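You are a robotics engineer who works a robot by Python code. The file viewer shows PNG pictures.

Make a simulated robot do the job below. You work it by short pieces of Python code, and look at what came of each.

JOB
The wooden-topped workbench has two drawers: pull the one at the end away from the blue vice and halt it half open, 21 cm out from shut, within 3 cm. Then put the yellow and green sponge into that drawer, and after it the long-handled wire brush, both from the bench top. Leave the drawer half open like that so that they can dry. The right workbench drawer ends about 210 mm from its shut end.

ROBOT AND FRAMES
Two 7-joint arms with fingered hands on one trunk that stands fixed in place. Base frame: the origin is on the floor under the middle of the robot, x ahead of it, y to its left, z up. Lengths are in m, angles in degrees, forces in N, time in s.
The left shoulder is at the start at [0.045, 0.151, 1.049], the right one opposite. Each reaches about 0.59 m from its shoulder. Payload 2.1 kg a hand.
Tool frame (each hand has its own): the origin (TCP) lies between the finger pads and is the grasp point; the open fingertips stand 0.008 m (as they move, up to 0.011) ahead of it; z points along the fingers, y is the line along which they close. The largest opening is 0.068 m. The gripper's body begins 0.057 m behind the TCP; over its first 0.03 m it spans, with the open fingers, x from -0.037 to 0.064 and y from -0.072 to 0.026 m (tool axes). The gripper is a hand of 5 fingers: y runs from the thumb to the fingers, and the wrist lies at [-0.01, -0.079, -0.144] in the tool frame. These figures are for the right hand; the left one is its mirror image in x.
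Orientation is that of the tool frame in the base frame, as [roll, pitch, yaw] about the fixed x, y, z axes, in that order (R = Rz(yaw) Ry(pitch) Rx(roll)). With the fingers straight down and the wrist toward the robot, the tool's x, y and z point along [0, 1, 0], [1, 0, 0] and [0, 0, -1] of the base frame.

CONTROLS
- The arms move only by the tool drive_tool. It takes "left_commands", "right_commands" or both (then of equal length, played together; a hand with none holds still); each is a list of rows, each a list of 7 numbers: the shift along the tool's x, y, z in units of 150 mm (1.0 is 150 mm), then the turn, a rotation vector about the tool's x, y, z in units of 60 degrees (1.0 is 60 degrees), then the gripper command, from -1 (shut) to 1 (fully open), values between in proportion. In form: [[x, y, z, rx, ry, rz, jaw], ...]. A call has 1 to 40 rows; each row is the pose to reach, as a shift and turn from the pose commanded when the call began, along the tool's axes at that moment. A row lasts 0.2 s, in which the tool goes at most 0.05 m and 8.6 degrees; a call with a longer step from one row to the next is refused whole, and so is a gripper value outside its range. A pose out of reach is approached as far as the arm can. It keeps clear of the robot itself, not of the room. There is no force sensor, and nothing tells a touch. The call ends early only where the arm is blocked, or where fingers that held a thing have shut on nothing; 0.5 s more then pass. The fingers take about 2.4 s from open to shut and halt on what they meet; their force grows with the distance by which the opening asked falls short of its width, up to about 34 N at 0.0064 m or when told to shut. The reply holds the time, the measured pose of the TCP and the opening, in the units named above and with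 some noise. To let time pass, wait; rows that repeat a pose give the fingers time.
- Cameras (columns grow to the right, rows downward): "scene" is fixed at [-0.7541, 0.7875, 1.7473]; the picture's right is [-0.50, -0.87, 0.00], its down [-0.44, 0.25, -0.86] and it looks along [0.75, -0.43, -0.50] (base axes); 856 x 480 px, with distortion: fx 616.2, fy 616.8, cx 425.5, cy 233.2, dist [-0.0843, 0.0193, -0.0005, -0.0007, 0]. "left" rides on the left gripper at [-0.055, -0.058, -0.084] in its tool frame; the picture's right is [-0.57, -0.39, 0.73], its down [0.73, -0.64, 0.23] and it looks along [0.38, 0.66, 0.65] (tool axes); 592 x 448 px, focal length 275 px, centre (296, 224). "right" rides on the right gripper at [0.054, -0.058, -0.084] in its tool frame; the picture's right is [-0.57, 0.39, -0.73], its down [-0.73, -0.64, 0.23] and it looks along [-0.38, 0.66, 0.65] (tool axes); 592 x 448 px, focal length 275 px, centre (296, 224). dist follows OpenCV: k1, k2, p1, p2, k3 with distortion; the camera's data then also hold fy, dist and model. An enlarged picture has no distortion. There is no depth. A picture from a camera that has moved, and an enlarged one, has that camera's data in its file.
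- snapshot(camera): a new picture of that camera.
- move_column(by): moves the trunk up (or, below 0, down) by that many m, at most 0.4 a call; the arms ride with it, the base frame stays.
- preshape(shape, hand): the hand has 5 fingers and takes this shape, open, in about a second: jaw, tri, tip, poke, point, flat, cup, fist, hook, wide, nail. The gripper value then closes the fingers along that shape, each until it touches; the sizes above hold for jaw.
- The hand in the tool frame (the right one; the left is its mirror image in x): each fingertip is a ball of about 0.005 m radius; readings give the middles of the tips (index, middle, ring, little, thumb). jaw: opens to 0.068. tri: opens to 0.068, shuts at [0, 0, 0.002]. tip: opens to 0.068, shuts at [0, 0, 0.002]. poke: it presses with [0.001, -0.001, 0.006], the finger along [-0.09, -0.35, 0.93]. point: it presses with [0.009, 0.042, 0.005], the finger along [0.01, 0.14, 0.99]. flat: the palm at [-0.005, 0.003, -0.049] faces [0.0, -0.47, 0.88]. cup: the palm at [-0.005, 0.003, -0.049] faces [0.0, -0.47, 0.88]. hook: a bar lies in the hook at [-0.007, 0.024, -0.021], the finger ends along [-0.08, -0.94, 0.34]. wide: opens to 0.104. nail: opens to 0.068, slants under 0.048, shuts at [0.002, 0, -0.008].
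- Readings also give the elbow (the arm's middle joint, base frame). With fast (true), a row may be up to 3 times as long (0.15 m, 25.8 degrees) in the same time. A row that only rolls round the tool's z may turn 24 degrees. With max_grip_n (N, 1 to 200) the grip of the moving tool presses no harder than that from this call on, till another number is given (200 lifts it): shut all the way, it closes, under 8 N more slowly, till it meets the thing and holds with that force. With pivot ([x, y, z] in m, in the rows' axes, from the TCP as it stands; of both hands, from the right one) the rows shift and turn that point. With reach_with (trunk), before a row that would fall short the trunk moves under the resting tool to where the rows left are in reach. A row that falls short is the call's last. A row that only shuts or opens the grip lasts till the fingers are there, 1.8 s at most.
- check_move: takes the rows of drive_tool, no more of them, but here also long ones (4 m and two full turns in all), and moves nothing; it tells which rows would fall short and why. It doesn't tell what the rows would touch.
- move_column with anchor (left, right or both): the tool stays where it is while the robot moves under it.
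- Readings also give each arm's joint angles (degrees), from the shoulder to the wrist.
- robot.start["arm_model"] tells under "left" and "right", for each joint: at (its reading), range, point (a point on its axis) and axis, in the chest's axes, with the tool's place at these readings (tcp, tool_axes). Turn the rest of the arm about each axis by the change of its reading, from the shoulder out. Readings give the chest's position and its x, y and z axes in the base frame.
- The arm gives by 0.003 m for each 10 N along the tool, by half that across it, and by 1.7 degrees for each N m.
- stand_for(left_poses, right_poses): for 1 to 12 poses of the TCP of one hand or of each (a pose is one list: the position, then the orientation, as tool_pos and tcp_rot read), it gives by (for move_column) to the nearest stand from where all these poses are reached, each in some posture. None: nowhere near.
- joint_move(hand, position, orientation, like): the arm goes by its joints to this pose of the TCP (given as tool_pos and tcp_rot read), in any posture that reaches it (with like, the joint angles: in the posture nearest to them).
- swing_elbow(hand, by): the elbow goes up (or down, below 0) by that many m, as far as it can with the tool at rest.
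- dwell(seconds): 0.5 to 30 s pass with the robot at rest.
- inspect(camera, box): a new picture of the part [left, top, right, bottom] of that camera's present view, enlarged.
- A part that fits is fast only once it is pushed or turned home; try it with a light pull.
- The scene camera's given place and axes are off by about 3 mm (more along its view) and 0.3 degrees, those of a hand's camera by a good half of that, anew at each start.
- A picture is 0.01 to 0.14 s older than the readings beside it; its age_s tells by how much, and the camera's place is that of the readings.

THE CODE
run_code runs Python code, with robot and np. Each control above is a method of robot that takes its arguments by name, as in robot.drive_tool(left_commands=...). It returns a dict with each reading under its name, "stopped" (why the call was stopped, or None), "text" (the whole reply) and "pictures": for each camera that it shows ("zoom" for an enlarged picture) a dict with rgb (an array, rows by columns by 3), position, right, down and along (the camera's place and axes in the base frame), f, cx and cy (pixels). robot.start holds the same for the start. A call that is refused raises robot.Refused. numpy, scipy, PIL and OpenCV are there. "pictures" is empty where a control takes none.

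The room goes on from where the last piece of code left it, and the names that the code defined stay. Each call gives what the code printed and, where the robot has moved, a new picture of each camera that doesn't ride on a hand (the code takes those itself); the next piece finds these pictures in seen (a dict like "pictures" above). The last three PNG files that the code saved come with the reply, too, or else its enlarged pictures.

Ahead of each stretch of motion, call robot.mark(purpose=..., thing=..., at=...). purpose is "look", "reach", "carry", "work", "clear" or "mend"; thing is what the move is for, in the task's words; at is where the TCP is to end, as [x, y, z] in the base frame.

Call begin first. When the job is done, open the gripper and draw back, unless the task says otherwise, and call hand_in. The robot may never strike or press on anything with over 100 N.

Request:
begin()

```text
The code runs in /workdir/runs/start0.
time: 0.0
left_tool_pos: [0.2505, 0.3059, 1.1223]
left_tcp_rot: [-179.9, 0.0, 90.0]
left_opening: 0.0677
left_shape: jaw
left_fingertips: [[-0.0039, 0.0381, 0.0024], [0.0072, 0.0387, 0.0026], [0.0182, 0.0384, 0.0], [0.0283, 0.037, -0.0114], [-0.0004, -0.0397, 0.0005]]
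left_joint angles: [12.3, 99.5, 50.8, 103.8, 102.9, -106.4, 21.9]
left_elbow: [0.051, 0.3631, 1.1052]
right_tool_pos: [0.4202, 0.0367, 1.1049]
right_tcp_rot: [-179.8, 0.1, 90.0]
right_opening: 0.068
right_shape: jaw
right_fingertips: [[0.0042, 0.038, 0.002], [-0.0069, 0.0393, 0.0028], [-0.0192, 0.0394, -0.0004], [-0.0279, 0.037, -0.0113], [-0.0001, -0.0385, 0.0]]
right_joint angles: [128.6, 0.8, -85.2, 56.7, -96.8, 91.2, -124.3]
right_elbow: [0.2329, -0.1258, 1.1647]
trunk travel left (down, up): [-0.29, 0.614]
chest position: [0.0298, 0.0027, 1.052]
chest axes: [[0.9932, -0.0001, -0.1166], [-0.0002, 1.0, -0.0022], [0.1166, 0.0022, 0.9932]]
at 0 s; pictures: scene
```

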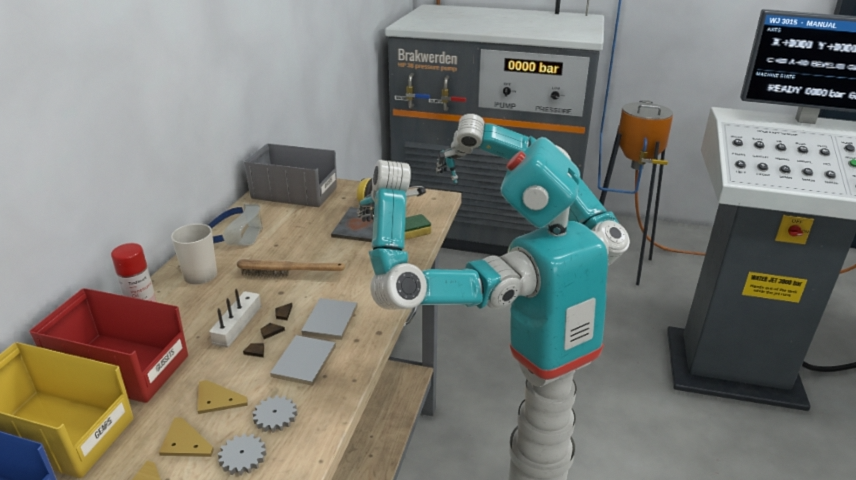

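```python
import numpy as np, cv2
from PIL import Image
print(robot.start.keys())
print(robot.start['arm_model'])
for c in ['left','right']:
    r=robot.snapshot(camera=c)
    p=r['pictures'][c]
    print({k:v for k,v in p.items() if k!='rgb'})
    Image.fromarray(p['rgb']).save(f'{c}.png')
    globals()['p0'+c]=p
r=robot.inspect(camera='scene',box=[220,130,520,330])
print({k:v for k,v in r['pictures']['zoom'].items() if k!='rgb'})
Image.fromarray(r['pictures']['zoom']['rgb']).save('z.png')
print({k:v for k,v in robot.start['pictures']['scene'].items() if k!='rgb'})
```

```text
dict_keys(['stopped', 'text', 'time', 'left_tool_pos', 'left_tcp_rot', 'left_opening', 'left_shape', 'left_fingertips', 'left_joint angles', 'left_elbow', 'right_tool_pos', 'right_tcp_rot', 'right_opening', 'right_shape', 'right_fingertips', 'right_joint angles', 'right_elbow', 'trunk travel left (down, up)', 'chest position', 'chest axes', 'pictures', 'arm_model'])
{'left': {'at': [12.32, 99.47, 50.84, 103.84, 102.86, -106.39, 21.94], 'range': [[-66.0, 170.0], [-23.0, 147.0], [-147.0, 147.0], [2.0, 144.0], [-164.0, 164.0], [-115.0, 115.0], [-172.0, 172.0]], 'point': [[0.0159, 0.0894, 0.0001], [0.0159, 0.1486, 0.0002], [0.0135, 0.2132, 0.0109], [0.0194, 0.3606, 0.0582], [0.0501, 0.3608, 0.1204], [0.1112, 0.3113, 0.2326], [0.1493, 0.3114, 0.193]], 'axis': [[0.0003, -1.0, -0.0022], [0.9761, -0.0002, 0.2171], [0.036, -0.986, -0.1627], [0.8921, 0.105, -0.4395], [-0.446, 0.3614, -0.8188], [-0.2695, -0.9266, -0.2621], [-0.6929, -0.0024, 0.721]], 'slides': [False, False, False, False, False, False, False], 'tcp': [0.207, 0.3018, 0.0992], 'tool_axes': [[0.0001, 1.0, 0.0035], [0.9928, -0.0005, 0.1195], [0.1195, 0.0034, -0.9928]]}, 'right': {'at': [128.64, 0.76, -85.18, 56.73, -96.76, 91.18, -124.28], 'range':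 [[-66.0, 170.0], [-23.0, 147.0], [-147.0, 147.0], [2.0, 144.0], [-164.0, 164.0], [-115.0, 115.0], [-172.0, 172.0]], 'point': [[0.0159, -0.094, -0.0003], [0.016, -0.1531, -0.0004], [0.067, -0.1541, 0.0407], [0.1849, -0.131, 0.1385], [0.2273, -0.092, 0.177], [0.2809, 0.0211, 0.2329], [0.3191, 0.0213, 0.1933]], 'axis': [[0.0003, -1.0, -0.0022], [0.6274, 0.0018, -0.7787], [0.7786, -0.0144, 0.6273], [-0.626, -0.0858, 0.7751], [0.3915, 0.825, 0.4076], [-0.596, 0.5648, -0.5708], [0.6929, 0.0025, -0.7211]], 'slides': [False, False, False, False, False, False, False], 'tcp': [0.3768, 0.0315, 0.0996], 'tool_axes': [[-0.0004, 1.0, 0.003], [0.9928, 0.0, 0.1194], [0.1194, 0.0031, -0.9928]]}}
{'position': array([0.1933, 0.2522, 1.2058]), 'right': array([-0.3876, -0.5657, -0.728 ]), 'down': array([-0.6399,  0.7335, -0.2292]), 'along': array([ 0.6636,  0.3769, -0.6462]), 'f': 275.0, 'cx': 296.0, 'cy': 224.0, 'age_s': 0.102}
{'position': array([0.361 , 0.0907, 1.1877]), 'right': array([ 0.3889, -0.5645,  0.7281]), 'down': array([-0.6411, -0.7334, -0.2262]), 'along': array([ 0.6617, -0.3787, -0.6471]), 'f': 275.0, 'cx': 296.0, 'cy': 224.0, 'age_s': 0.111}
{'position': array([-0.7541,  0.7875,  1.7473]), 'right': array([-0.4997, -0.8662,  0.    ]), 'down': array([-0.4355,  0.2512, -0.8645]), 'along': array([ 0.7488, -0.432 , -0.5027]), 'f': 1461.7, 'cx': 561.7, 'cy': 247.0, 'age_s': 0.116}
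{'position': array([-0.7541,  0.7875,  1.7473]), 'right': array([-0.4997, -0.8662,  0.    ]), 'down': array([-0.4355,  0.2512, -0.8645]), 'along': array([ 0.7488, -0.432 , -0.5027]), 'f': 616.2, 'cx': 425.5, 'cy': 233.2, 'fy': 616.8, 'dist': array([-0.0843,  0.0193, -0.0005, -0.0007,  0.    ]), 'model': 'radial', 'age_s': 0.116}
at 0 s; pictures: left.png, right.png, z.png
```

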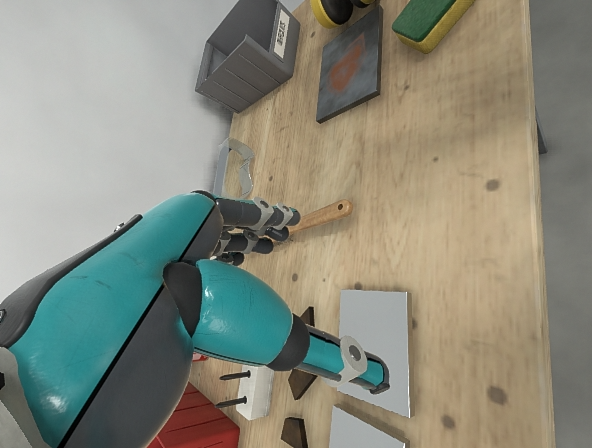

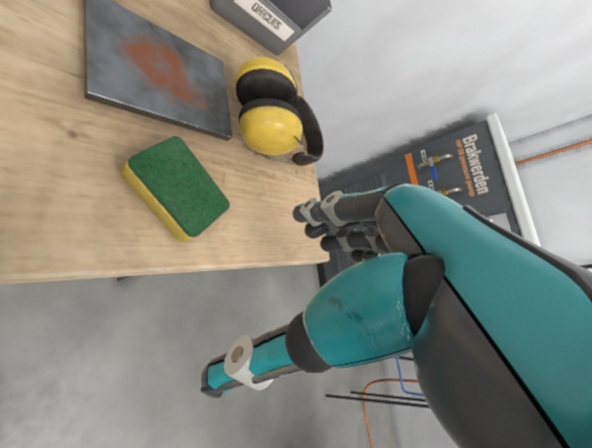

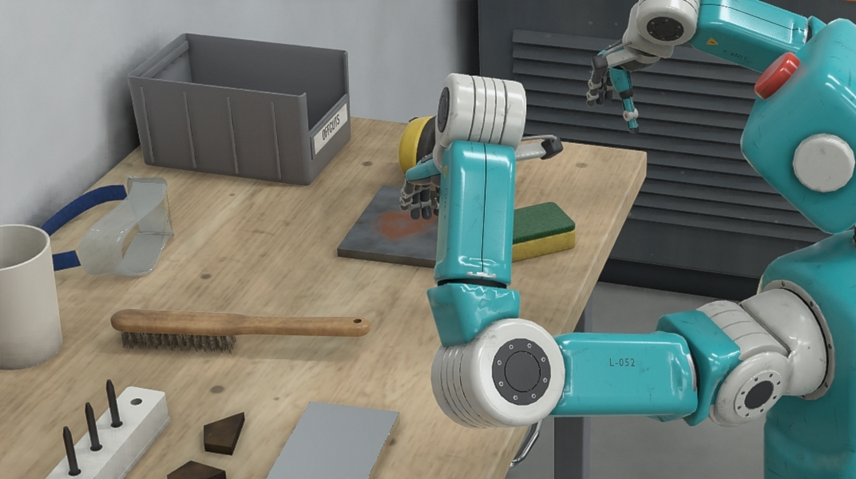

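```python
from scipy.spatial.transform import Rotation as Rot
S0=robot.start['pictures']['scene']
def ray(p,u,v):
    if 'dist' in p and p.get('dist') is not None:
        K=np.array([[p['f'],0,p['cx']],[0,p.get('fy',p['f']),p['cy']],[0,0,1]])
        x,y=cv2.undistortPoints(np.array([[[u,v]]],float),K,np.array(p['dist'],float))[0,0]
    else:
        x,y=(u-p['cx'])/p['f'],(v-p['cy'])/p['f']
    d=np.array(p['along'])+x*np.array(p['right'])+y*np.array(p['down'])
    return np.array(p['position'],float),d/np.linalg.norm(d)
def proj(p,P):
    q=np.array(P)-p['position']
    c=np.array([q@p['right'],q@p['down'],q@p['along']])
    if 'dist' in p and p.get('dist') is not None:
        K=np.array([[p['f'],0,p['cx']],[0,p.get('fy',p['f']),p['cy']],[0,0,1]])
        return cv2.projectPoints(c[None],np.zeros(3),np.zeros(3),K,np.array(p['dist'],float))[0][0,0]
    return np.array([p['cx']+p['f']*c[0]/c[2],p['cy']+p['f']*c[1]/c[2]])
def tri(*obs):
    A=np.zeros((3,3));b=np.zeros(3);rs=[]
    for p,u,v in obs:
        o,d=ray(p,u,v);M=np.eye(3)-np.outer(d,d);A+=M;b+=M@o;rs.append((o,M))
    X=np.linalg.solve(A,b)
    return X.round(4),[round(float(np.linalg.norm(M@(X-o))),4) for o,M in rs]
def onz(p,u,v,z):
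    o,d=ray(p,u,v);return (o+d*(z-o[2])/d[2]).round(4)
def zoom(cam,box,name):
    r=robot.inspect(camera=cam,box=box);p=r['pictures']['zoom'];Image.fromarray(p['rgb']).save(name+'.png');return p
Z0=r['pictures']['zoom']
print('corner',tri((Z0,646,152),(p0right,329,253)))
print('plate corner',tri((Z0,337,250),(p0right,86,93),(p0left,317,120)))
print('brush hole',tri((Z0,357,321),(p0left,341,207)))
za=zoom('scene',[340,270,480,400],'za')
zb=zoom('scene',[300,360,480,480],'zb')
zc=zoom('scene',[220,230,360,310],'zc')
```

```text
corner (array([ 0.6955, -0.1802,  0.8828]), [0.0023, 0.0023])
plate corner (array([0.6018, 0.2611, 0.8883]), [0.039, 0.0693, 0.031])
brush hole (array([0.4316, 0.3419, 0.9305]), [0.0033, 0.0033])
at 0 s; pictures: za.png, zb.png, zc.png
```

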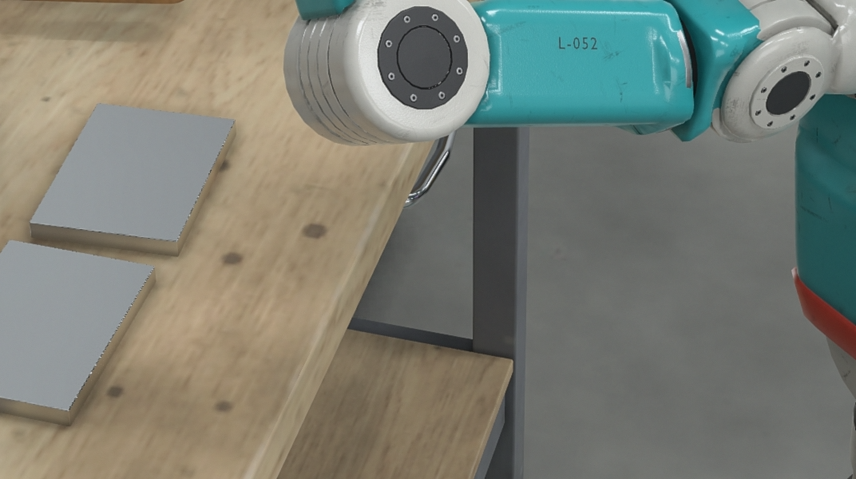

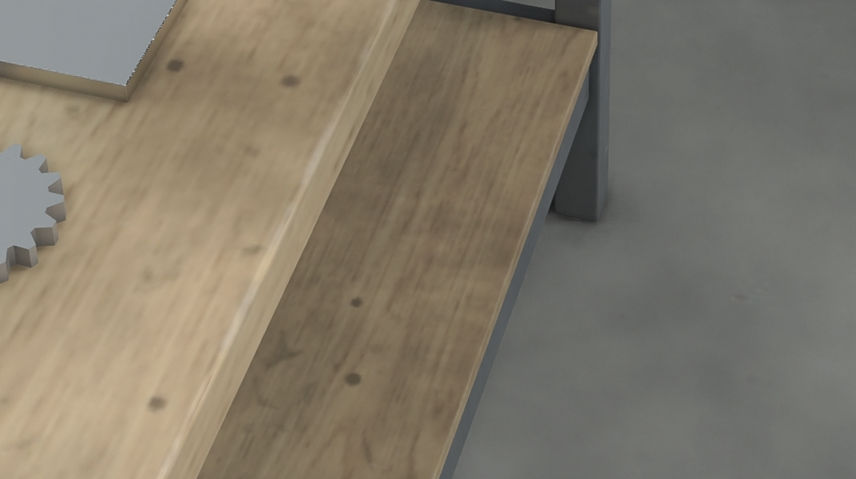

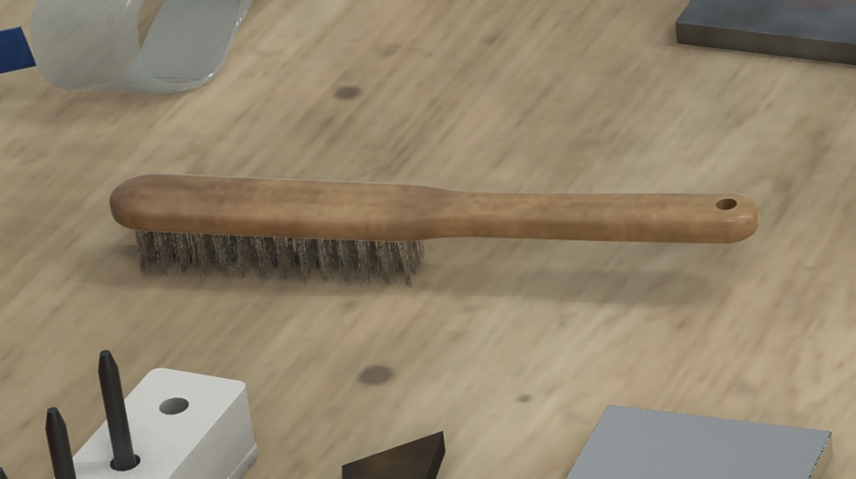

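```python
print('plate far-left',tri((Z0,337,250),(p0left,317,120)))
print('plate near-left',tri((p0right,86,93),(p0left,380,92)))
print('knot',tri((za,314,231),(p0left,497,395)))
print('knot2',tri((za,232,259),(p0left,448,422)))
print('sheet corner',tri((za,235,120),(p0left,408,292)),tri((za,98,103),(p0left,340,290)))
for z in [0.88,0.89,0.90]:
  print(z)
  for nm,p,u,v in [('R',p0right,0,279),('R',p0right,328,254),('L',p0left,526,0),('L',p0left,549,440),('S',Z0,646,152),('S',zb,165,470),('S',zb,395,0)]:
    print(nm,onz(p,u,v,z))
```

```text
plate far-left (array([0.644 , 0.2813, 0.8907]), [0.0012, 0.0012])
plate near-left (array([0.5334, 0.1938, 0.9043]), [0.001, 0.001])
knot (array([0.1913, 0.354 , 0.8954]), [0.0037, 0.0037])
knot2 (array([0.1924, 0.4068, 0.8952]), [0.0034, 0.0034])
sheet corner (array([0.3012, 0.3543, 0.9045]), [0.004, 0.004]) (array([0.3598, 0.4237, 0.9061]), [0.0024, 0.0024])
0.88
R [0.3849 0.1078 0.88  ]
R [ 0.6949 -0.1842  0.88  ]
L [0.4558 0.0407 0.88  ]
L [0.1507 0.3464 0.88  ]
S [ 0.6994 -0.1804  0.88  ]
S [-0.0844  0.5995  0.88  ]
S [0.1308 0.3832 0.88  ]
0.89
R [0.3842 0.1073 0.89  ]
R [ 0.684  -0.1752  0.89  ]
L [0.4477 0.0472 0.89  ]
L [0.152  0.3435 0.89  ]
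S [ 0.6826 -0.1692  0.89  ]
S [-0.0921  0.6016  0.89  ]
S [0.1206 0.3879 0.89  ]
0.9
R [0.3834 0.1067 0.9   ]
R [ 0.6732 -0.1663  0.9   ]
L [0.4396 0.0536 0.9   ]
L [0.1533 0.3406 0.9   ]
S [ 0.6658 -0.158   0.9   ]
S [-0.0998  0.6038  0.9   ]
S [0.1104 0.3926 0.9   ]
at 0 s; pictures: none, as the robot has not moved
```

```python
A=np.array([1,-1,0])/2**.5; N=np.array([1,1,0])/2**.5; UP=np.array([0,0,1.])
def toB(P): return np.array([np.dot(P,A),np.dot(P,N),P[2]]).round(4)
def frB(a,n,z): return a*A+n*N+z*UP
def onn(p,u,v,n):
    o,d=ray(p,u,v);return o+d*(n-o@N)/(d@N)
print('cam',toB(S0['position']))
for n in [0.32,0.34,0.36,0.38,0.40]:
    print(n,toB(onn(za,420,194,n)),toB(onn(za,448,150,n)))
print('leg foot',toB(onz(zb,597,221,0)),toB(onz(zb,553,215,0)),toB(onz(zb,607,205,0)))
print('sponge top',[toB(onz(p0right,u,v,0.925)) for u,v in [(126,160),(178,135),(231,205),(193,238)]])
print('sponge',tri((p0right,231,205),(Z0,554,202)),tri((p0right,193,238),(Z0,576,226)))
print('brush',toB(onz(zc,726,204,0.928)),toB(onz(zc,112,200,0.925)))
print('brush bristle',toB(onz(zc,140,273,0.89)),toB(onz(zc,412,283,0.89)))
for nm,P in [('Lsh',[0.045,0.151,1.049]),('Rsh',[0.045,-0.151,1.049]),('L',robot.start['left_tool_pos']),('R',robot.start['right_tool_pos'])]: print(nm,toB(np.array(P)))
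zd=zoom('right',[60,100,280,300],'zd')
ze=zoom('left',[440,60,592,220],'ze')
zf=zoom('scene',[440,180,680,480],'zf')
```

```text
cam [-1.0901  0.0236  1.7473]
0.32 [-0.1271  0.32    0.9469] [-0.0694  0.32    0.9354]
0.34 [-0.0621  0.34    0.8929] [-5.000e-04  3.400e-01  8.806e-01]
0.36 [0.0029 0.36   0.8389] [0.0684 0.36   0.8258]
0.38 [0.0678 0.38   0.7849] [0.1373 0.38   0.771 ]
0.4 [0.1328 0.4    0.7308] [0.2061 0.4    0.7162]
leg foot [0.5005 0.421  0.    ] [0.4969 0.4639 0.    ] [0.5227 0.4168 0.    ]
sponge top [array([0.2676, 0.4459, 0.925 ]), array([0.3172, 0.4878, 0.925 ]), array([0.3781, 0.4164, 0.925 ]), array([0.3284, 0.375 , 0.925 ])]
sponge (array([0.5691, 0.0293, 0.9205]), [0.0049, 0.0049]) (array([0.5015, 0.0374, 0.9239]), [0.0059, 0.0059])
brush [0.0706 0.5523 0.928 ] [0.012  0.8001 0.925 ]
brush bristle [0.0118 0.793  0.89  ] [0.0344 0.6802 0.89  ]
Lsh [-0.075   0.1386  1.049 ]
Rsh [ 0.1386 -0.075   1.049 ]
L [-0.0392  0.3934  1.1223]
R [0.2712 0.3231 1.1049]
at 0 s; pictures: zd.png, ze.png, zf.png
```

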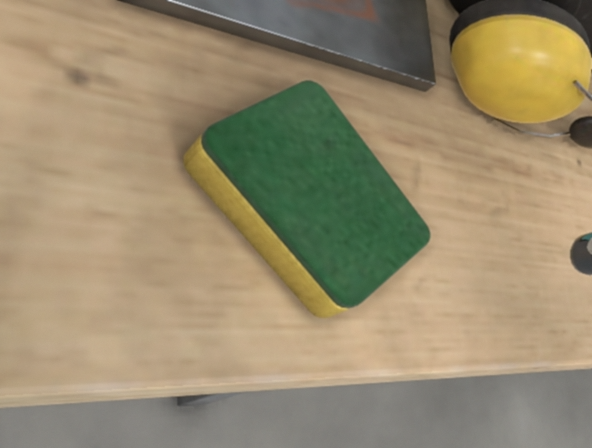

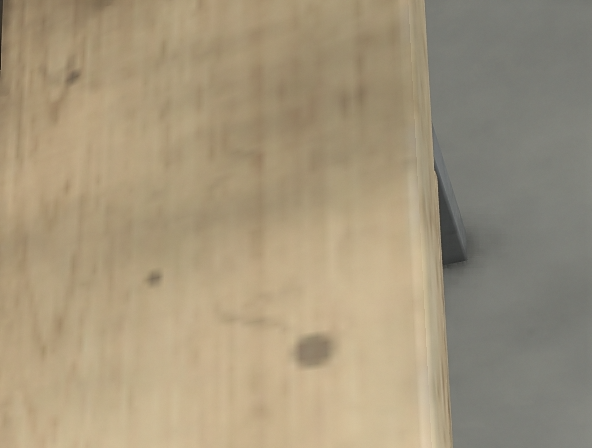

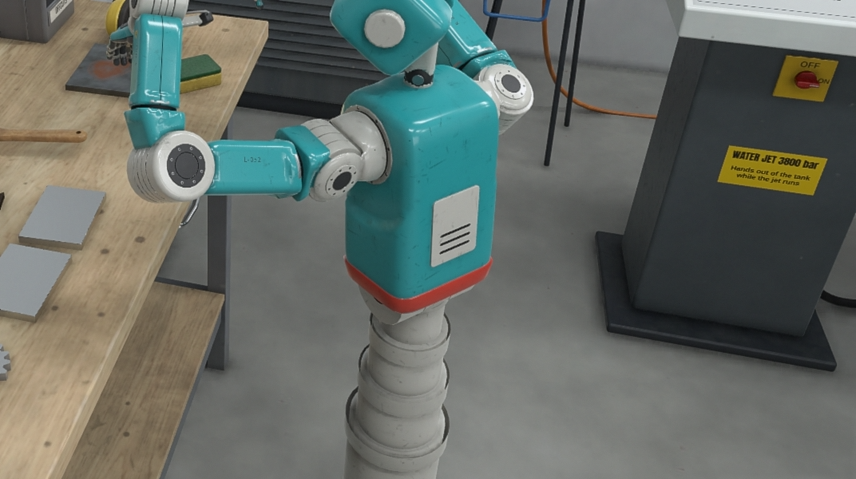

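```python
zg=zoom('scene',[390,295,440,335],'zg')
from scipy.optimize import least_squares
from scipy.spatial.transform import Slerp
AM=robot.start['arm_model']
last=dict(robot.start)
def chest(r=None):
    r=r or last
    return np.array(r['chest position']),np.array(r['chest axes']).T
def fk(h,q,ch=None):
    m=AM[h];cp,cR=ch or chest()
    R=np.eye(3);t=np.zeros(3);pts=[]
    for i in range(7):
        p=np.array(m['point'][i]);ax=np.array(m['axis'][i]);ax=ax/np.linalg.norm(ax)
        pts.append(cp+cR@(R@p+t))
        Ri=Rot.from_rotvec(ax*np.radians(q[i]-m['at'][i])).as_matrix()
        t=R@(p-Ri@p)+t;R=R@Ri
    return cp+cR@(R@np.array(m['tcp'])+t),cR@R@np.array(m['tool_axes']).T,np.array(pts)
for h in ['left','right']:
    P,R_,pts=fk(h,last[h+'_joint angles']);print(P.round(4),Rot.from_matrix(R_).as_euler('xyz',degrees=True).round(1),pts[[1,3,5]].round(3))
def eul(R): return Rot.from_matrix(R).as_euler('xyz',degrees=True)
def mat(e): return Rot.from_euler('xyz',e,degrees=True).as_matrix()
def ori(head,pitch=0,roll=0):
    # head: base-frame heading of tool y with fingers down; pitch: fingers swung forward; roll: about tool y
    R0=mat([180,0,90+head])
    return R0@Rot.from_euler('x',-pitch,degrees=True).as_matrix()@Rot.from_euler('y',roll,degrees=True).as_matrix()
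print(ori(45,45).round(3))
def pose(h): return np.array(last[h+'_tool_pos']),mat(last[h+'_tcp_rot'])
cmd={h:pose(h) for h in ['left','right']}
def rows_of(h,poses,base=None):
    P0,R0=base or cmd[h];rows=[]
    for P,R,g in poses:
        rows.append([float(x) for x in list(R0.T@(P-P0)/0.15)+list(Rot.from_matrix(R0.T@R).as_rotvec(degrees=True)/60)+[g]])
    return rows
for pit in [30,45,60,80]:
    ps=[(frB(0.22,0.24,0.95),ori(25,pit/2),1),(frB(0.18,0.26,0.78),ori(45,pit),1),(frB(0.16,0.39,0.75),ori(45,pit),1),(frB(0.16,0.28,0.75),ori(45,pit),1),(frB(0.16,0.18,0.75),ori(45,pit),1),(frB(0.16,0.15,0.75),ori(45,pit),1)]
    print(pit,robot.check_move(right_commands=rows_of('right',ps))['text'])
```

```text
[0.2469 0.3047 1.1256] [ 1.799e+02 -1.000e-01  9.000e+01] [[0.046 0.151 1.05 ]
 [0.056 0.363 1.107]
 [0.168 0.315 1.269]]
[0.416  0.0339 1.1067] [179.9  -0.   89.9] [[ 0.046 -0.15   1.05 ]
 [ 0.23  -0.128  1.168]
 [ 0.336  0.024  1.25 ]]
[[-0.707  0.5    0.5  ]
 [ 0.707  0.5    0.5  ]
 [ 0.     0.707 -0.707]]
30 right hand would fall short: row 2, 3, 4, 5, 6 (row 2: joint 5 at its end (1 is at the shoulder); short by 0.107 m and 15.0 degrees; another posture of the arm reaches the last pose; with reach_with the robot looks for a place from which the rows are in reach)
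right fingertips at the last pose, as now bent (base frame): [[0.239, 0.018, 0.766], [0.248, 0.011, 0.766], [0.254, 0.003, 0.768], [0.256, -0.01, 0.778], [0.194, -0.032, 0.728]]
45 right hand would fall short: row 2, 3, 4, 5, 6 (row 2: joint 5 at its end (1 is at the shoulder); short by 0.145 m and 25.0 degrees; another posture of the arm reaches the last pose; with reach_with the robot looks for a place from which the rows are in reach)
right fingertips at the last pose, as now bent (base frame): [[0.235, 0.014, 0.774], [0.244, 0.007, 0.774], [0.25, -0.002, 0.776], [0.25, -0.016, 0.783], [0.199, -0.027, 0.72]]
60 right hand would fall short: row 2, 3, 4, 5, 6 (row 2: joint 4, 5 at its end (1 is at the shoulder); short by 0.17 m and 35.0 degrees; another posture of the arm reaches the last pose; with reach_with the robot looks for a place from which the rows are in reach)
right fingertips at the last pose, as now bent (base frame): [[0.23, 0.009, 0.781], [0.238, 0.002, 0.781], [0.244, -0.008, 0.782], [0.243, -0.023, 0.787], [0.205, -0.022, 0.714]]
80 right hand would fall short: row 1, 2, 3, 4, 5, 6 (row 1: joint 4, 5 at its end (1 is at the shoulder); short by 0.019 m and 5.0 degrees; another posture of the arm reaches the last pose; with reach_with the robot looks for a place from which the rows are in reach)
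right fingertips at the last pose, as now bent (base frame): [[0.221, 0.0, 0.786], [0.23, -0.007, 0.787], [0.235, -0.017, 0.787], [0.234, -0.032, 0.787], [0.214, -0.013, 0.71]]
at 0 s; pictures: scene, zg.png
```

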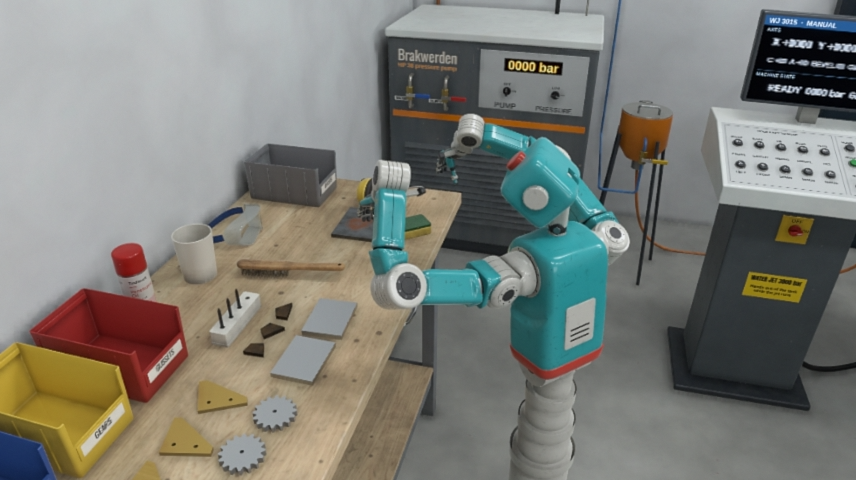

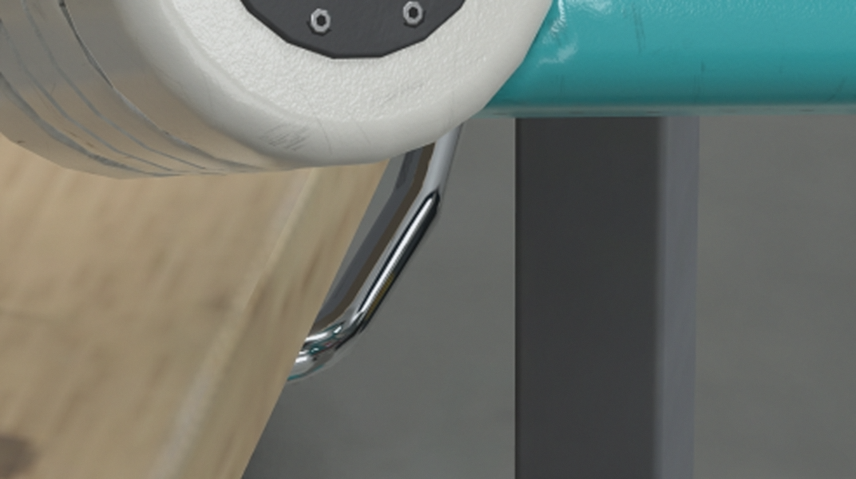

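```python
def ikall(h,P,R,dz=0,sw=range(-180,180,10),ch=None,lim=True):
    """all postures by elbow swivel (0 = elbow lowest, + = outward)"""
    cp,cR=ch or chest();ch=(cp+dz*UP,cR)
    m=AM[h];rng=np.array(m['range'])
    P0,R0,pts=fk(h,m['at'],ch)
    S,E,W=pts[1],pts[3],pts[5]
    l1,l2=np.linalg.norm(E-S),np.linalg.norm(W-E)
    wl=R0.T@(W-P0);Wt=P+R@wl
    d=np.linalg.norm(Wt-S)
    if d>l1+l2-0.001: return d,[]
    u=(Wt-S)/d;x=(l1*l1-l2*l2+d*d)/(2*d);rr=np.sqrt(l1*l1-x*x)
    e1=-UP+u*u[2];e1/=np.linalg.norm(e1);e2=np.cross(u,e1)*(1 if h=='left' else -1)
    out=[]
    for s in sw:
        Et=S+u*x+rr*(e1*np.cos(np.radians(s))+e2*np.sin(np.radians(s)))
        sols=[]
        for q0 in ([30,30,0,80],[110,20,-60,70],[10,100,50,90],[-30,40,40,90]):
            f=lambda q:np.r_[fk(h,list(q)+[0,0,0],ch)[2][[3,5]].ravel()-np.r_[Et,Wt]]
            r=least_squares(f,q0,bounds=(rng[:4,0],rng[:4,1]),xtol=1e-5,ftol=1e-5,max_nfev=40)
            if np.linalg.norm(r.fun)<0.004 and not any(np.abs(r.x-t).max()<5 for t in sols): sols.append(r.x);break
        for q4 in sols:
            ws=[]
            for w0 in ([-90,60,-90],[90,-60,60],[90,60,90],[-90,-60,-90]):
                f=lambda w:Rot.from_matrix(R.T@fk(h,list(q4)+list(w),ch)[1]).as_rotvec()
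                r=least_squares(f,w0,max_nfev=40)
                if np.linalg.norm(r.fun)<0.01:
                    w=(r.x+180)%360-180;w2=(np.array([w[0]+180,-w[1],w[2]+180])+180)%360-180
                    ws=[w,w2];break
            for w in ws:
                q=np.r_[q4,w]
                mg=min((q-rng[:,0]).min(),(rng[:,1]-q).min())
                if mg>0 or not lim: out.append((s,q.round(0),Et.round(3),round(mg)))
    return d,out
def showik(nm,h,P,R,dz=0,sw=range(0,150,30)):
    d,o=ikall(h,P,R,dz,sw)
    print(nm,'wrist dist',round(d,3))
    for x in o: print('   ',x[0],x[1].astype(int).tolist(),x[2].tolist(),x[3])
import time;t=time.time()
showik('start','right',*pose('right'))
for pit in [45,70]:
    showik(f'handle{pit}','right',frB(0.15,0.39,0.76),ori(45,pit))
    showik(f'pulled{pit}','right',frB(0.15,0.18,0.76),ori(45,pit))
showik('sponge','right',frB(0.323,0.431,0.905),ori(-5,0))
showik('sponge15','right',frB(0.323,0.431,0.905),ori(-5,15))
print(time.time()-t)
```

```text
start wrist dist 0.398
    30 [104, -18, -23, 53, 13, -115, 33] [0.245, -0.072, 1.101] 0
    60 [112, -8, -49, 53, -135, 108, -134] [0.247, -0.102, 1.123] 7
    60 [112, -8, -49, 53, 45, -108, 46] [0.247, -0.102, 1.123] 7
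    90 [123, -2, -75, 53, -107, 96, -127] [0.237, -0.119, 1.154] 19
    90 [123, -2, -75, 53, 73, -96, 53] [0.237, -0.119, 1.154] 19
    120 [136, -2, -102, 53, -81, 82, -126] [0.217, -0.12, 1.185] 21
    120 [136, -2, -102, 53, 99, -82, 54] [0.217, -0.12, 1.185] 21
handle45 wrist dist 0.392
    0 [25, -15, -38, 58, -83, 4, 83] [0.13, -0.077, 0.861] 8
    0 [25, -15, -38, 58, 97, -4, -97] [0.13, -0.077, 0.861] 8
    30 [36, -7, -63, 58, 96, 11, -71] [0.161, -0.103, 0.869] 16
    30 [36, -7, -63, 58, -84, -11, 109] [0.161, -0.103, 0.869] 16
    60 [49, -3, -89, 58, 112, 26, -60] [0.193, -0.113, 0.891] 20
    60 [49, -3, -89, 58, -68, -26, 120] [0.193, -0.113, 0.891] 20
    90 [63, -6, -114, 58, 126, 39, -46] [0.218, -0.104, 0.922] 17
    90 [63, -6, -114, 58, -54, -39, 134] [0.218, -0.104, 0.922] 17
    120 [74, -14, -139, 58, 142, 50, -31] [0.23, -0.08, 0.953] 8
    120 [74, -14, -139, 58, -38, -50, 149] [0.23, -0.08, 0.953] 8
pulled45 wrist dist 0.264
    0 [-23, 17, -28, 117, -98, 12, 96] [-0.038, -0.203, 0.854] 27
    0 [-23, 17, -28, 117, 82, -12, -84] [-0.038, -0.203, 0.854] 27
    30 [-5, 36, -54, 117, 98, 14, -85] [0.024, -0.262, 0.862] 27
    30 [-5, 36, -54, 117, -82, -14, 95] [0.024, -0.262, 0.862] 27
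    60 [26, 44, -91, 117, 103, 40, -74] [0.104, -0.283, 0.885] 27
    60 [26, 44, -91, 117, -77, -40, 106] [0.104, -0.283, 0.885] 27
    90 [56, 35, -128, 117, 111, 65, -65] [0.18, -0.26, 0.915] 19
    90 [56, 35, -128, 117, -69, -65, 115] [0.18, -0.26, 0.915] 19
handle70 wrist dist 0.437
pulled70 wrist dist 0.329
    0 [-17, 14, -29, 92, -18, 44, 17] [-0.02, -0.191, 0.844] 37
    0 [-17, 14, -29, 92, 162, -44, -163] [-0.02, -0.191, 0.844] 2
    30 [-2, 29, -57, 92, 25, 46, -14] [0.03, -0.238, 0.849] 52
    30 [-2, 29, -57, 92, -155, -46, 166] [0.03, -0.238, 0.849] 6
    60 [21, 35, -91, 92, 58, 60, -35] [0.095, -0.255, 0.863] 52
    60 [21, 35, -91, 92, -122, -60, 145] [0.095, -0.255, 0.863] 27
    90 [45, 29, -125, 92, 81, 81, -43] [0.158, -0.236, 0.882] 22
    90 [45, 29, -125, 92, -99, -81, 137] [0.158, -0.236, 0.882] 22
sponge wrist dist 0.465
sponge15 wrist dist 0.438
0.3794682025909424
at 0 s; pictures: none, as the robot has not moved
```

```python
def under(yaw=0,up=0):
    R=np.c_[A,-UP,N]
    return Rot.from_euler('z',yaw,degrees=True).as_matrix()@R@Rot.from_euler('x',up,degrees=True).as_matrix()
print(under(0,10).round(2))
for yaw,up in [(0,0),(15,0),(15,15)]:
    showik(f'handle {yaw} {up}','right',frB(0.15,0.39,0.76),under(yaw,up),sw=range(0,100,30))
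    showik(f'pulled {yaw} {up}','right',frB(0.15,0.18,0.76),under(yaw,up),sw=range(0,100,30))
def slerp(R0,R1,t): return Slerp([0,1],Rot.from_matrix([R0,R1]))(t).as_matrix()
R0=cmd['right'][1]
for yaw,up in [(0,0),(15,0),(15,15),(0,25)]:
    R1=under(yaw,up)
    ps=[(frB(0.25,0.26,1.02),slerp(R0,R1,.33),1),(frB(0.22,0.25,0.90),slerp(R0,R1,.66),1),(frB(0.18,0.27,0.78),R1,1),(frB(0.15,0.39,0.76),R1,1),(frB(0.15,0.28,0.76),R1,1),(frB(0.15,0.18,0.76),R1,1),(frB(0.15,0.15,0.76),R1,1)]
    print(yaw,up,robot.check_move(right_commands=rows_of('right',ps))['text'])
```

```text
[[ 0.71  0.12  0.7 ]
 [-0.71  0.12  0.7 ]
 [ 0.   -0.98  0.17]]
handle 0 0 wrist dist 0.383
    30 [38, -9, -65, 64, 3, -36, -153] [0.166, -0.094, 0.875] 14
    60 [53, -5, -89, 64, 6, -35, -125] [0.202, -0.104, 0.902] 18
    90 [68, -8, -113, 64, 7, -33, -96] [0.228, -0.096, 0.94] 15
pulled 0 0 wrist dist 0.238
    30 [6, 37, -67, 126, -17, -45, -141] [0.055, -0.263, 0.862] 18
    30 [6, 37, -67, 126, 163, 45, 39] [0.055, -0.263, 0.862] 1
    60 [39, 39, -103, 126, -26, -56, -108] [0.14, -0.269, 0.891] 18
    60 [39, 39, -103, 126, 154, 56, 72] [0.14, -0.269, 0.891] 10
    90 [66, 27, -134, 126, -27, -68, -80] [0.212, -0.232, 0.932] 13
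    90 [66, 27, -134, 126, 153, 68, 100] [0.212, -0.232, 0.932] 11
handle 15 0 wrist dist 0.387
    0 [29, -17, -35, 61, -153, 41, -34] [0.143, -0.074, 0.869] 6
    0 [29, -17, -35, 61, 27, -41, 146] [0.143, -0.074, 0.869] 6
    30 [40, -7, -59, 61, -146, 33, -12] [0.174, -0.104, 0.878] 16
    30 [40, -7, -59, 61, 34, -33, 168] [0.174, -0.104, 0.878] 4
    60 [54, -2, -84, 61, -144, 24, 15] [0.207, -0.118, 0.904] 20
    60 [54, -2, -84, 61, 36, -24, -165] [0.207, -0.118, 0.904] 7
    90 [68, -4, -110, 61, -158, 16, 57] [0.232, -0.112, 0.94] 6
    90 [68, -4, -110, 61, 22, -16, -123] [0.232, -0.112, 0.94] 19
pulled 15 0 wrist dist 0.242
    0 [-20, 12, -23, 124, -146, 53, -45] [-0.03, -0.187, 0.847] 18
    0 [-20, 12, -23, 124, 34, -53, 135] [-0.03, -0.187, 0.847] 20
    30 [-5, 34, -45, 124, -157, 39, -11] [0.026, -0.256, 0.858] 7
    30 [-5, 34, -45, 124, 23, -39, 169] [0.026, -0.256, 0.858] 3
    60 [25, 46, -80, 124, -2, -34, -145] [0.103, -0.289, 0.889] 20
    90 [60, 41, -120, 124, -25, -41, -101] [0.181, -0.277, 0.932] 20
    90 [60, 41, -120, 124, 155, 41, 79] [0.181, -0.277, 0.932] 9
handle 15 15 wrist dist 0.399
    0 [28, -15, -34, 53, -118, 24, -68] [0.14, -0.079, 0.865] 8
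    0 [28, -15, -34, 53, 62, -24, 112] [0.14, -0.079, 0.865] 8
    30 [37, -7, -60, 53, -109, 12, -50] [0.166, -0.104, 0.872] 16
    30 [37, -7, -60, 53, 71, -12, 130] [0.166, -0.104, 0.872] 16
    60 [49, -3, -86, 53, -49, -2, -83] [0.194, -0.114, 0.892] 20
    60 [49, -3, -86, 53, 131, 2, 97] [0.194, -0.114, 0.892] 20
    90 [62, -5, -112, 53, -69, -15, -36] [0.217, -0.109, 0.919] 18
    90 [62, -5, -112, 53, 111, 15, 144] [0.217, -0.109, 0.919] 18
pulled 15 15 wrist dist 0.272
    0 [-23, 11, -18, 114, -116, 40, -74] [-0.038, -0.183, 0.85] 30
    0 [-23, 11, -18, 114, 64, -40, 106] [-0.038, -0.183, 0.85] 30
    30 [-10, 32, -41, 114, -125, 17, -47] [0.009, -0.251, 0.858] 30
    30 [-10, 32, -41, 114, 55, -17, 133] [0.009, -0.251, 0.858] 30
    60 [16, 45, -75, 114, -45, -13, -110] [0.081, -0.287, 0.881] 30
    60 [16, 45, -75, 114, 135, 13, 70] [0.081, -0.287, 0.881] 29
    90 [50, 42, -117, 114, -64, -35, -73] [0.158, -0.28, 0.913] 30
    90 [50, 42, -117, 114, 116, 35, 107] [0.158, -0.28, 0.913] 30
0 0 right hand would fall short: row 3, 4, 5, 6, 7 (row 3: joint 5 at its end (1 is at the shoulder); short by 0.035 m and 13.0 degrees; another posture of the arm reaches the last pose; with reach_with the robot looks for a place from which the rows are in reach)
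right fingertips at the last pose, as now bent (base frame): [[0.215, -0.003, 0.721], [0.208, 0.006, 0.72], [0.198, 0.011, 0.72], [0.183, 0.01, 0.721], [0.211, -0.001, 0.798]]
15 0 every row is in reach
right fingertips at the last pose, as now bent (base frame): [[0.215, -0.002, 0.721], [0.206, 0.005, 0.72], [0.195, 0.008, 0.72], [0.181, 0.002, 0.721], [0.211, -0.001, 0.798]]
15 15 every row is in reach
right fingertips at the last pose, as now bent (base frame): [[0.22, 0.007, 0.722], [0.211, 0.013, 0.722], [0.2, 0.016, 0.721], [0.186, 0.011, 0.72], [0.206, -0.009, 0.796]]
0 25 right hand would fall short: row 5 (row 5: the arm would meet the robot's body; short by 0.066 m and 0.0 degrees; another posture of the arm reaches the last pose; with reach_with the robot looks for a place from which the rows are in reach)
right fingertips at the last pose, as now bent (base frame): [[0.226, 0.008, 0.725], [0.22, 0.017, 0.725], [0.21, 0.023, 0.723], [0.195, 0.022, 0.72], [0.2, -0.012, 0.794]]
at 0 s; pictures: scene
```

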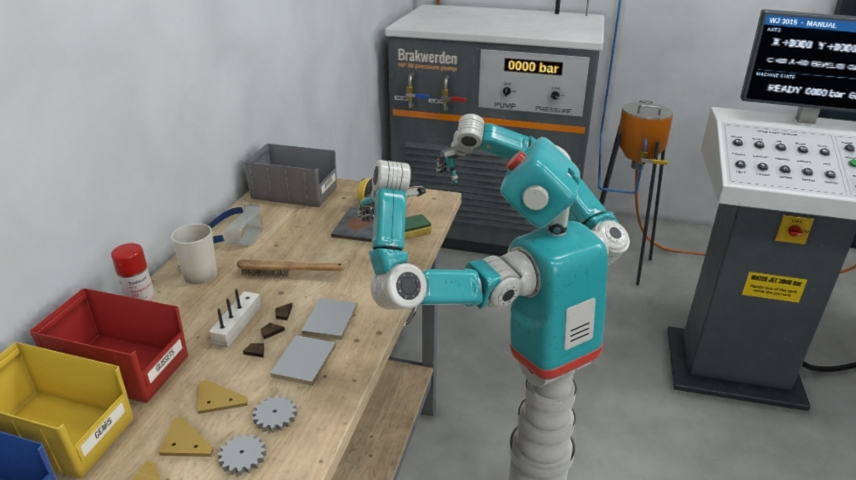

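```python
from scipy.interpolate import PchipInterpolator, CubicSpline
from scipy.spatial.transform import RotationSpline
grip={'left':1.0,'right':1.0}
def plan(h,wps,vmax=0.035,wmax=7.0,start=None,ease=True):
    P0,R0=start or cmd[h]
    Ps=[P0]+[w[0] for w in wps];Rs=[R0]+[w[1] for w in wps];gs=[grip[h]]+[w[2] for w in wps]
    ts=[0]
    for i in range(1,len(Ps)):
        ts.append(ts[-1]+max(np.linalg.norm(Ps[i]-Ps[i-1])/vmax,np.degrees(Rot.from_matrix(Rs[i-1].T@Rs[i]).magnitude())/wmax,0.05))
    ts=np.array(ts);fp=PchipInterpolator(ts,np.array(Ps));fr=RotationSpline(ts,Rot.from_matrix(Rs))
    tt=np.linspace(0,ts[-1],600);PP=fp(tt);RR=fr(tt)
    ds=np.maximum(np.linalg.norm(np.diff(PP,axis=0),axis=1)/vmax,np.degrees((RR[:-1].inv()*RR[1:]).magnitude())/wmax)+1e-9
    s=np.r_[0,np.cumsum(ds)];n=1
    while True:
        w=np.array([min(1,(i+1)/2.5,(n-i)/2.5) if ease else 1 for i in range(n)])
        if w.sum()>=s[-1]:break
        n+=1
    tk=np.interp(np.cumsum(w)/w.sum()*s[-1],s,tt)
    return [(fp(t),fr(t).as_matrix(),float(np.interp(t,ts,gs))) for t in tk]
def upd(r):
    for k,v in r.items():
        if k!='pictures': last[k]=v
def report(h):
    P,R=pose(h)
    print(h,'t',last['time'],'stopped',last['stopped'],'B',toB(P),'err mm',(toB(P-cmd[h][0])*1000).round(1),'deg',round(np.degrees(Rot.from_matrix(R.T@cmd[h][1]).magnitude()),1),'open',last[h+'_opening'],'q',last[h+'_joint angles'],'elbow',last[h+'_elbow'],'chest',last['chest position'])
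def go(h,poses,**kw):
    r=robot.drive_tool(**{h+'_commands':rows_of(h,poses)},**kw);upd(r)
    cmd[h]=(np.array(poses[-1][0]),poses[-1][1]);grip[h]=poses[-1][2]
    report(h)
    if r['stopped'] or np.linalg.norm(pose(h)[0]-cmd[h][0])>0.01: print(r['text'])
    return r
def chk(h,poses):
    t=robot.check_move(**{h+'_commands':rows_of(h,poses)})['text'].split('\n')[0];print(len(poses),'rows:',t);return t.startswith('every row')
def snap(c,name):
    r=robot.snapshot(camera=c);p=r['pictures'][c];Image.fromarray(p['rgb']).save(name+'.png');return p
R1=under(15,8)
ps=plan('right',[(frB(0.245,0.265,0.96),slerp(R0,R1,.5),1),(frB(0.19,0.28,0.785),R1,1)])
for P,R,g in ps:
    pts=[P+R@np.array(v) for v in [[0,.048,.007],[0,-.044,.007],[-.038,.048,0],[.054,-.058,-.084],[-.01,-.079,-.144]]]
    print(toB(P),max(toB(x)[1] for x in pts),pts[-1].round(3))
ok=chk('right',ps+[(frB(0.15,0.39,0.76),R1,1),(frB(0.15,0.32,0.76),R1,1),(frB(0.15,0.25,0.76),R1,1),(frB(0.15,0.18,0.76),R1,1),(frB(0.15,0.15,0.76),R1,1)])
if ok:
    robot.mark(purpose='reach',thing='handle of the right workbench drawer',at=[float(x) for x in ps[-1][0]])
    go('right',ps)
    p1=snap('right','p1')
```

```text
[0.2707 0.3194 1.0998] 0.3524 [0.341 0.022 1.245]
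[0.2694 0.3125 1.0894] 0.3436 [0.34  0.013 1.237]
[0.2675 0.3046 1.0761] 0.3333 [3.390e-01 1.000e-03 1.225e+00]
[0.2652 0.2974 1.0626] 0.3237 [ 0.337 -0.01   1.212]
[0.2625 0.2909 1.0487] 0.3149 [ 0.335 -0.021  1.198]
[0.2597 0.285  1.0346] 0.3068 [ 0.333 -0.032  1.182]
[0.2567 0.2799 1.0202] 0.2995 [ 0.33  -0.042  1.166]
[0.2537 0.2753 1.0055] 0.2929 [ 0.327 -0.052  1.148]
[0.2507 0.2713 0.9906] 0.287 [ 0.324 -0.061  1.13 ]
[0.2478 0.2679 0.9754] 0.282 [ 0.32  -0.069  1.11 ]
[0.245 0.265 0.96 ] 0.2776 [ 0.316 -0.077  1.089]
[0.242  0.2628 0.9443] 0.2742 [ 0.312 -0.084  1.068]
[0.2382 0.2615 0.9282] 0.2719 [ 0.306 -0.089  1.045]
[0.2338 0.261  0.9119] 0.2708 [ 0.3   -0.092  1.022]
[0.2288 0.2614 0.8952] 0.2707 [ 0.294 -0.094  0.998]
[0.2234 0.2625 0.8782] 0.2717 [ 0.287 -0.094  0.974]
[0.2175 0.2644 0.8608] 0.2738 [ 0.28  -0.091  0.949]
[0.2113 0.2671 0.8432] 0.2769 [ 0.272 -0.088  0.924]
[0.2048 0.2704 0.8253] 0.281 [ 0.264 -0.082  0.899]
[0.1981 0.2744 0.8072] 0.286 [ 0.256 -0.075  0.874]
[0.1927 0.278  0.7924] 0.2906 [ 0.25  -0.068  0.853]
[0.19  0.28  0.785] 0.2931 [ 0.247 -0.064  0.843]
27 rows: every row is in reach
right t 5.0 stopped None B [0.1902 0.2776 0.7828] err mm [ 0.2 -2.4 -2.2] deg 0.2 open 0.068 q [33.7, 30.7, -69.1, 104.2, -153.8, 25.6, 11.3] elbow [0.1451, -0.2438, 0.8769] chest [0.0277, 0.0015, 1.0517]
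at 5 s; pictures: scene, p1.png
```

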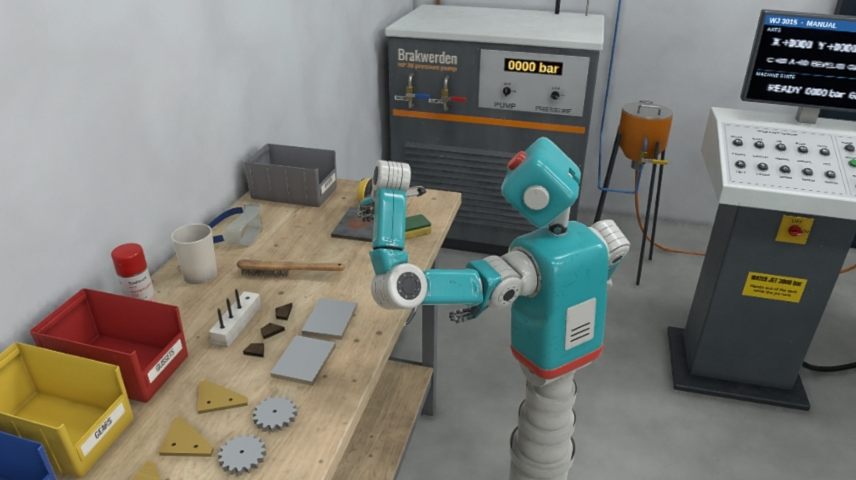

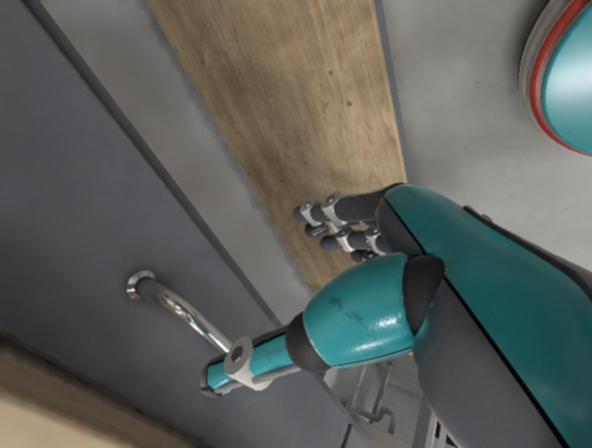

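```python
z1=zoom('right',[100,250,360,447],'z1')
def rectify(p,origin,ex,ey,w,h,res,name=None):
    U,V=np.meshgrid(np.arange(w),np.arange(h))
    P=origin+U[...,None]*res*ex+V[...,None]*res*ey-p['position']
    x,y,z=P@p['right'],P@p['down'],P@p['along'];z=np.where(z>1e-3,z,1e-3);x=x/z;y=y/z
    if p.get('dist') is not None:
        k1,k2,p1_,p2_,k3=p['dist'];r2=x*x+y*y;f=1+k1*r2+k2*r2*r2
        x,y=x*f+2*p1_*x*y+p2_*(r2+2*x*x),y*f+p1_*(r2+2*y*y)+2*p2_*x*y
    im=cv2.remap(p['rgb'],(p['cx']+p['f']*x).astype('f4'),(p['cy']+p.get('fy',p['f'])*y).astype('f4'),cv2.INTER_CUBIC)
    if name: Image.fromarray(im).save(name+'.png')
    return im
rectify(p1,frB(-0.3,0.42,0.95),A,-UP,800,400,0.001,'front')
def line_nz(*obs):
    # lines along A: intersect the view planes in (n,z)
    M=[];b=[]
    for p,u,v in obs:
        o,d=ray(p,u,v);nn=np.array([d[2],-(d@N)]);nn/=np.linalg.norm(nn);M.append(nn);b.append(nn@[o@N,o[2]])
    return np.linalg.lstsq(np.array(M),np.array(b),rcond=None)[0].round(4)
print('cam',toB(p1['position']))
print('bar',line_nz((p1,205,327),(zg,395,265)))
print('front bottom',line_nz((p1,150,165),(zg,370,260)))
```

```text
cam [0.2672 0.2026 0.8282]
bar [0.3715 0.7964]
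front bottom [0.3968 0.7431]
at 5 s; pictures: z1.png, front.png
```

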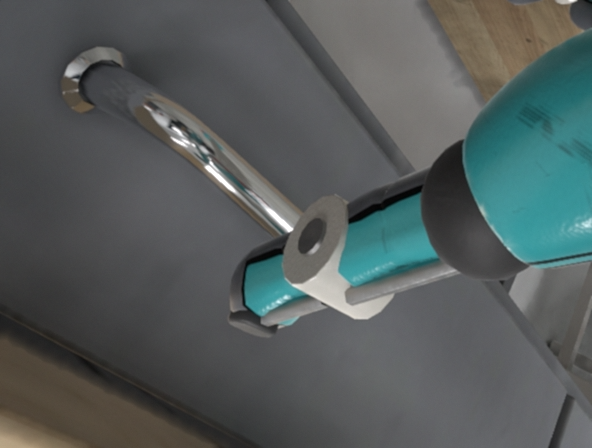

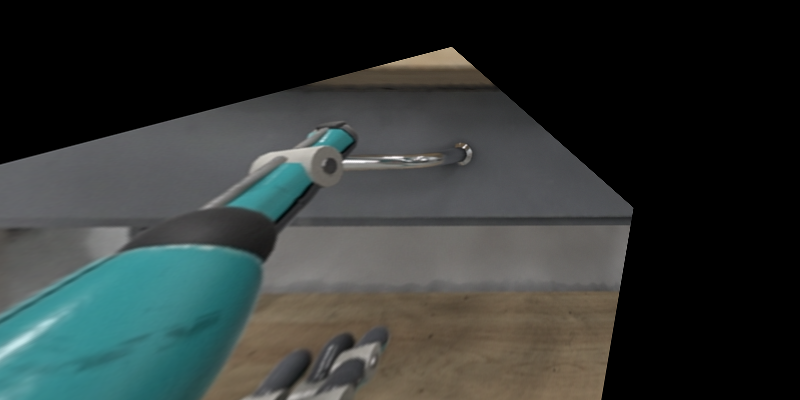

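```python
zh=zoom('scene',[435,295,495,335],'zh')
P,R=pose('right')
im=zh['rgb'].copy()
for f in last['right_fingertips']:
    u,v=proj(zh,P+R@np.array(f));print(round(u),round(v));cv2.circle(im,(int(u),int(v)),int(0.005*zh['f']/1.63),(255,0,0),1)
Image.fromarray(im).save('zh.png')
for z in [0.795,0.80]:
    print('scene',z,[toB(onz(zg,u,v,z))[:2].tolist() for u,v in [(300,362),(340,338),(365,310),(395,265),(430,205),(442,160),(448,128)]])
    print('hand',z,[toB(onz(z1,u,v,z))[:2].tolist() for u,v in [(93,79),(130,97),(170,122),(220,165),(260,201),(290,228),(290,322)]])
for n in [0.39,0.395,0.40,0.405]:
    print(n,'mount',toB(onn(z1,92,79,n)),'top',toB(onn(z1,120,375,n)),'bottom',toB(onn(z1,330,75,n)))
for n in [0.36,0.365,0.37,0.375]:
    print(n,'bar',toB(onn(z1,260,201,n)),toB(onn(z1,251,211,n)),toB(onn(z1,270,190,n)))
z2=zoom('right',[300,350,460,447],'z2')
```

```text
312 204
309 239
326 275
386 297
379 -63
scene 0.795 [[0.045, 0.3819], [0.0547, 0.3763], [0.0648, 0.3738], [0.0809, 0.3721], [0.1024, 0.3705], [0.1181, 0.3724], [0.1293, 0.3742]]
hand 0.795 [[0.1545, 0.4342], [0.1522, 0.4104], [0.1442, 0.3942], [0.1213, 0.3888], [0.0991, 0.3861], [0.0809, 0.3838], [-0.4407, 0.8006]]
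scene 0.8 [[0.0391, 0.3801], [0.0486, 0.3745], [0.0588, 0.372], [0.0747, 0.3702], [0.0961, 0.3688], [0.1117, 0.3705], [0.1229, 0.3724]]
hand 0.8 [[0.1715, 0.3994], [0.1694, 0.3792], [0.1627, 0.3654], [0.1433, 0.3608], [0.1244, 0.3584], [0.109, 0.3566], [-0.334, 0.7105]]
0.39 mount [0.1763 0.39   0.8015] top [0.1003 0.39   0.8558] bottom [0.1048 0.39   0.7433]
0.395 mount [0.1739 0.395  0.8008] top [0.0958 0.395  0.8565] bottom [0.1005 0.395  0.741 ]
0.4 mount [0.1714 0.4    0.8001] top [0.0914 0.4    0.8573] bottom [0.0961 0.4    0.7388]
0.405 mount [0.169  0.405  0.7994] top [0.0869 0.405  0.858 ] bottom [0.0918 0.405  0.7365]
0.36 bar [0.123  0.36   0.7997] [0.1236 0.36   0.8034] [0.1223 0.36   0.7955]
0.365 bar [0.1184 0.365  0.7988] [0.119  0.365  0.8026] [0.1177 0.365  0.7945]
0.37 bar [0.1138 0.37   0.7979] [0.1144 0.37   0.8018] [0.1131 0.37   0.7935]
0.375 bar [0.1092 0.375  0.797 ] [0.1099 0.375  0.801 ] [0.1085 0.375  0.7924]
at 5 s; pictures: zh.png, z2.png
```

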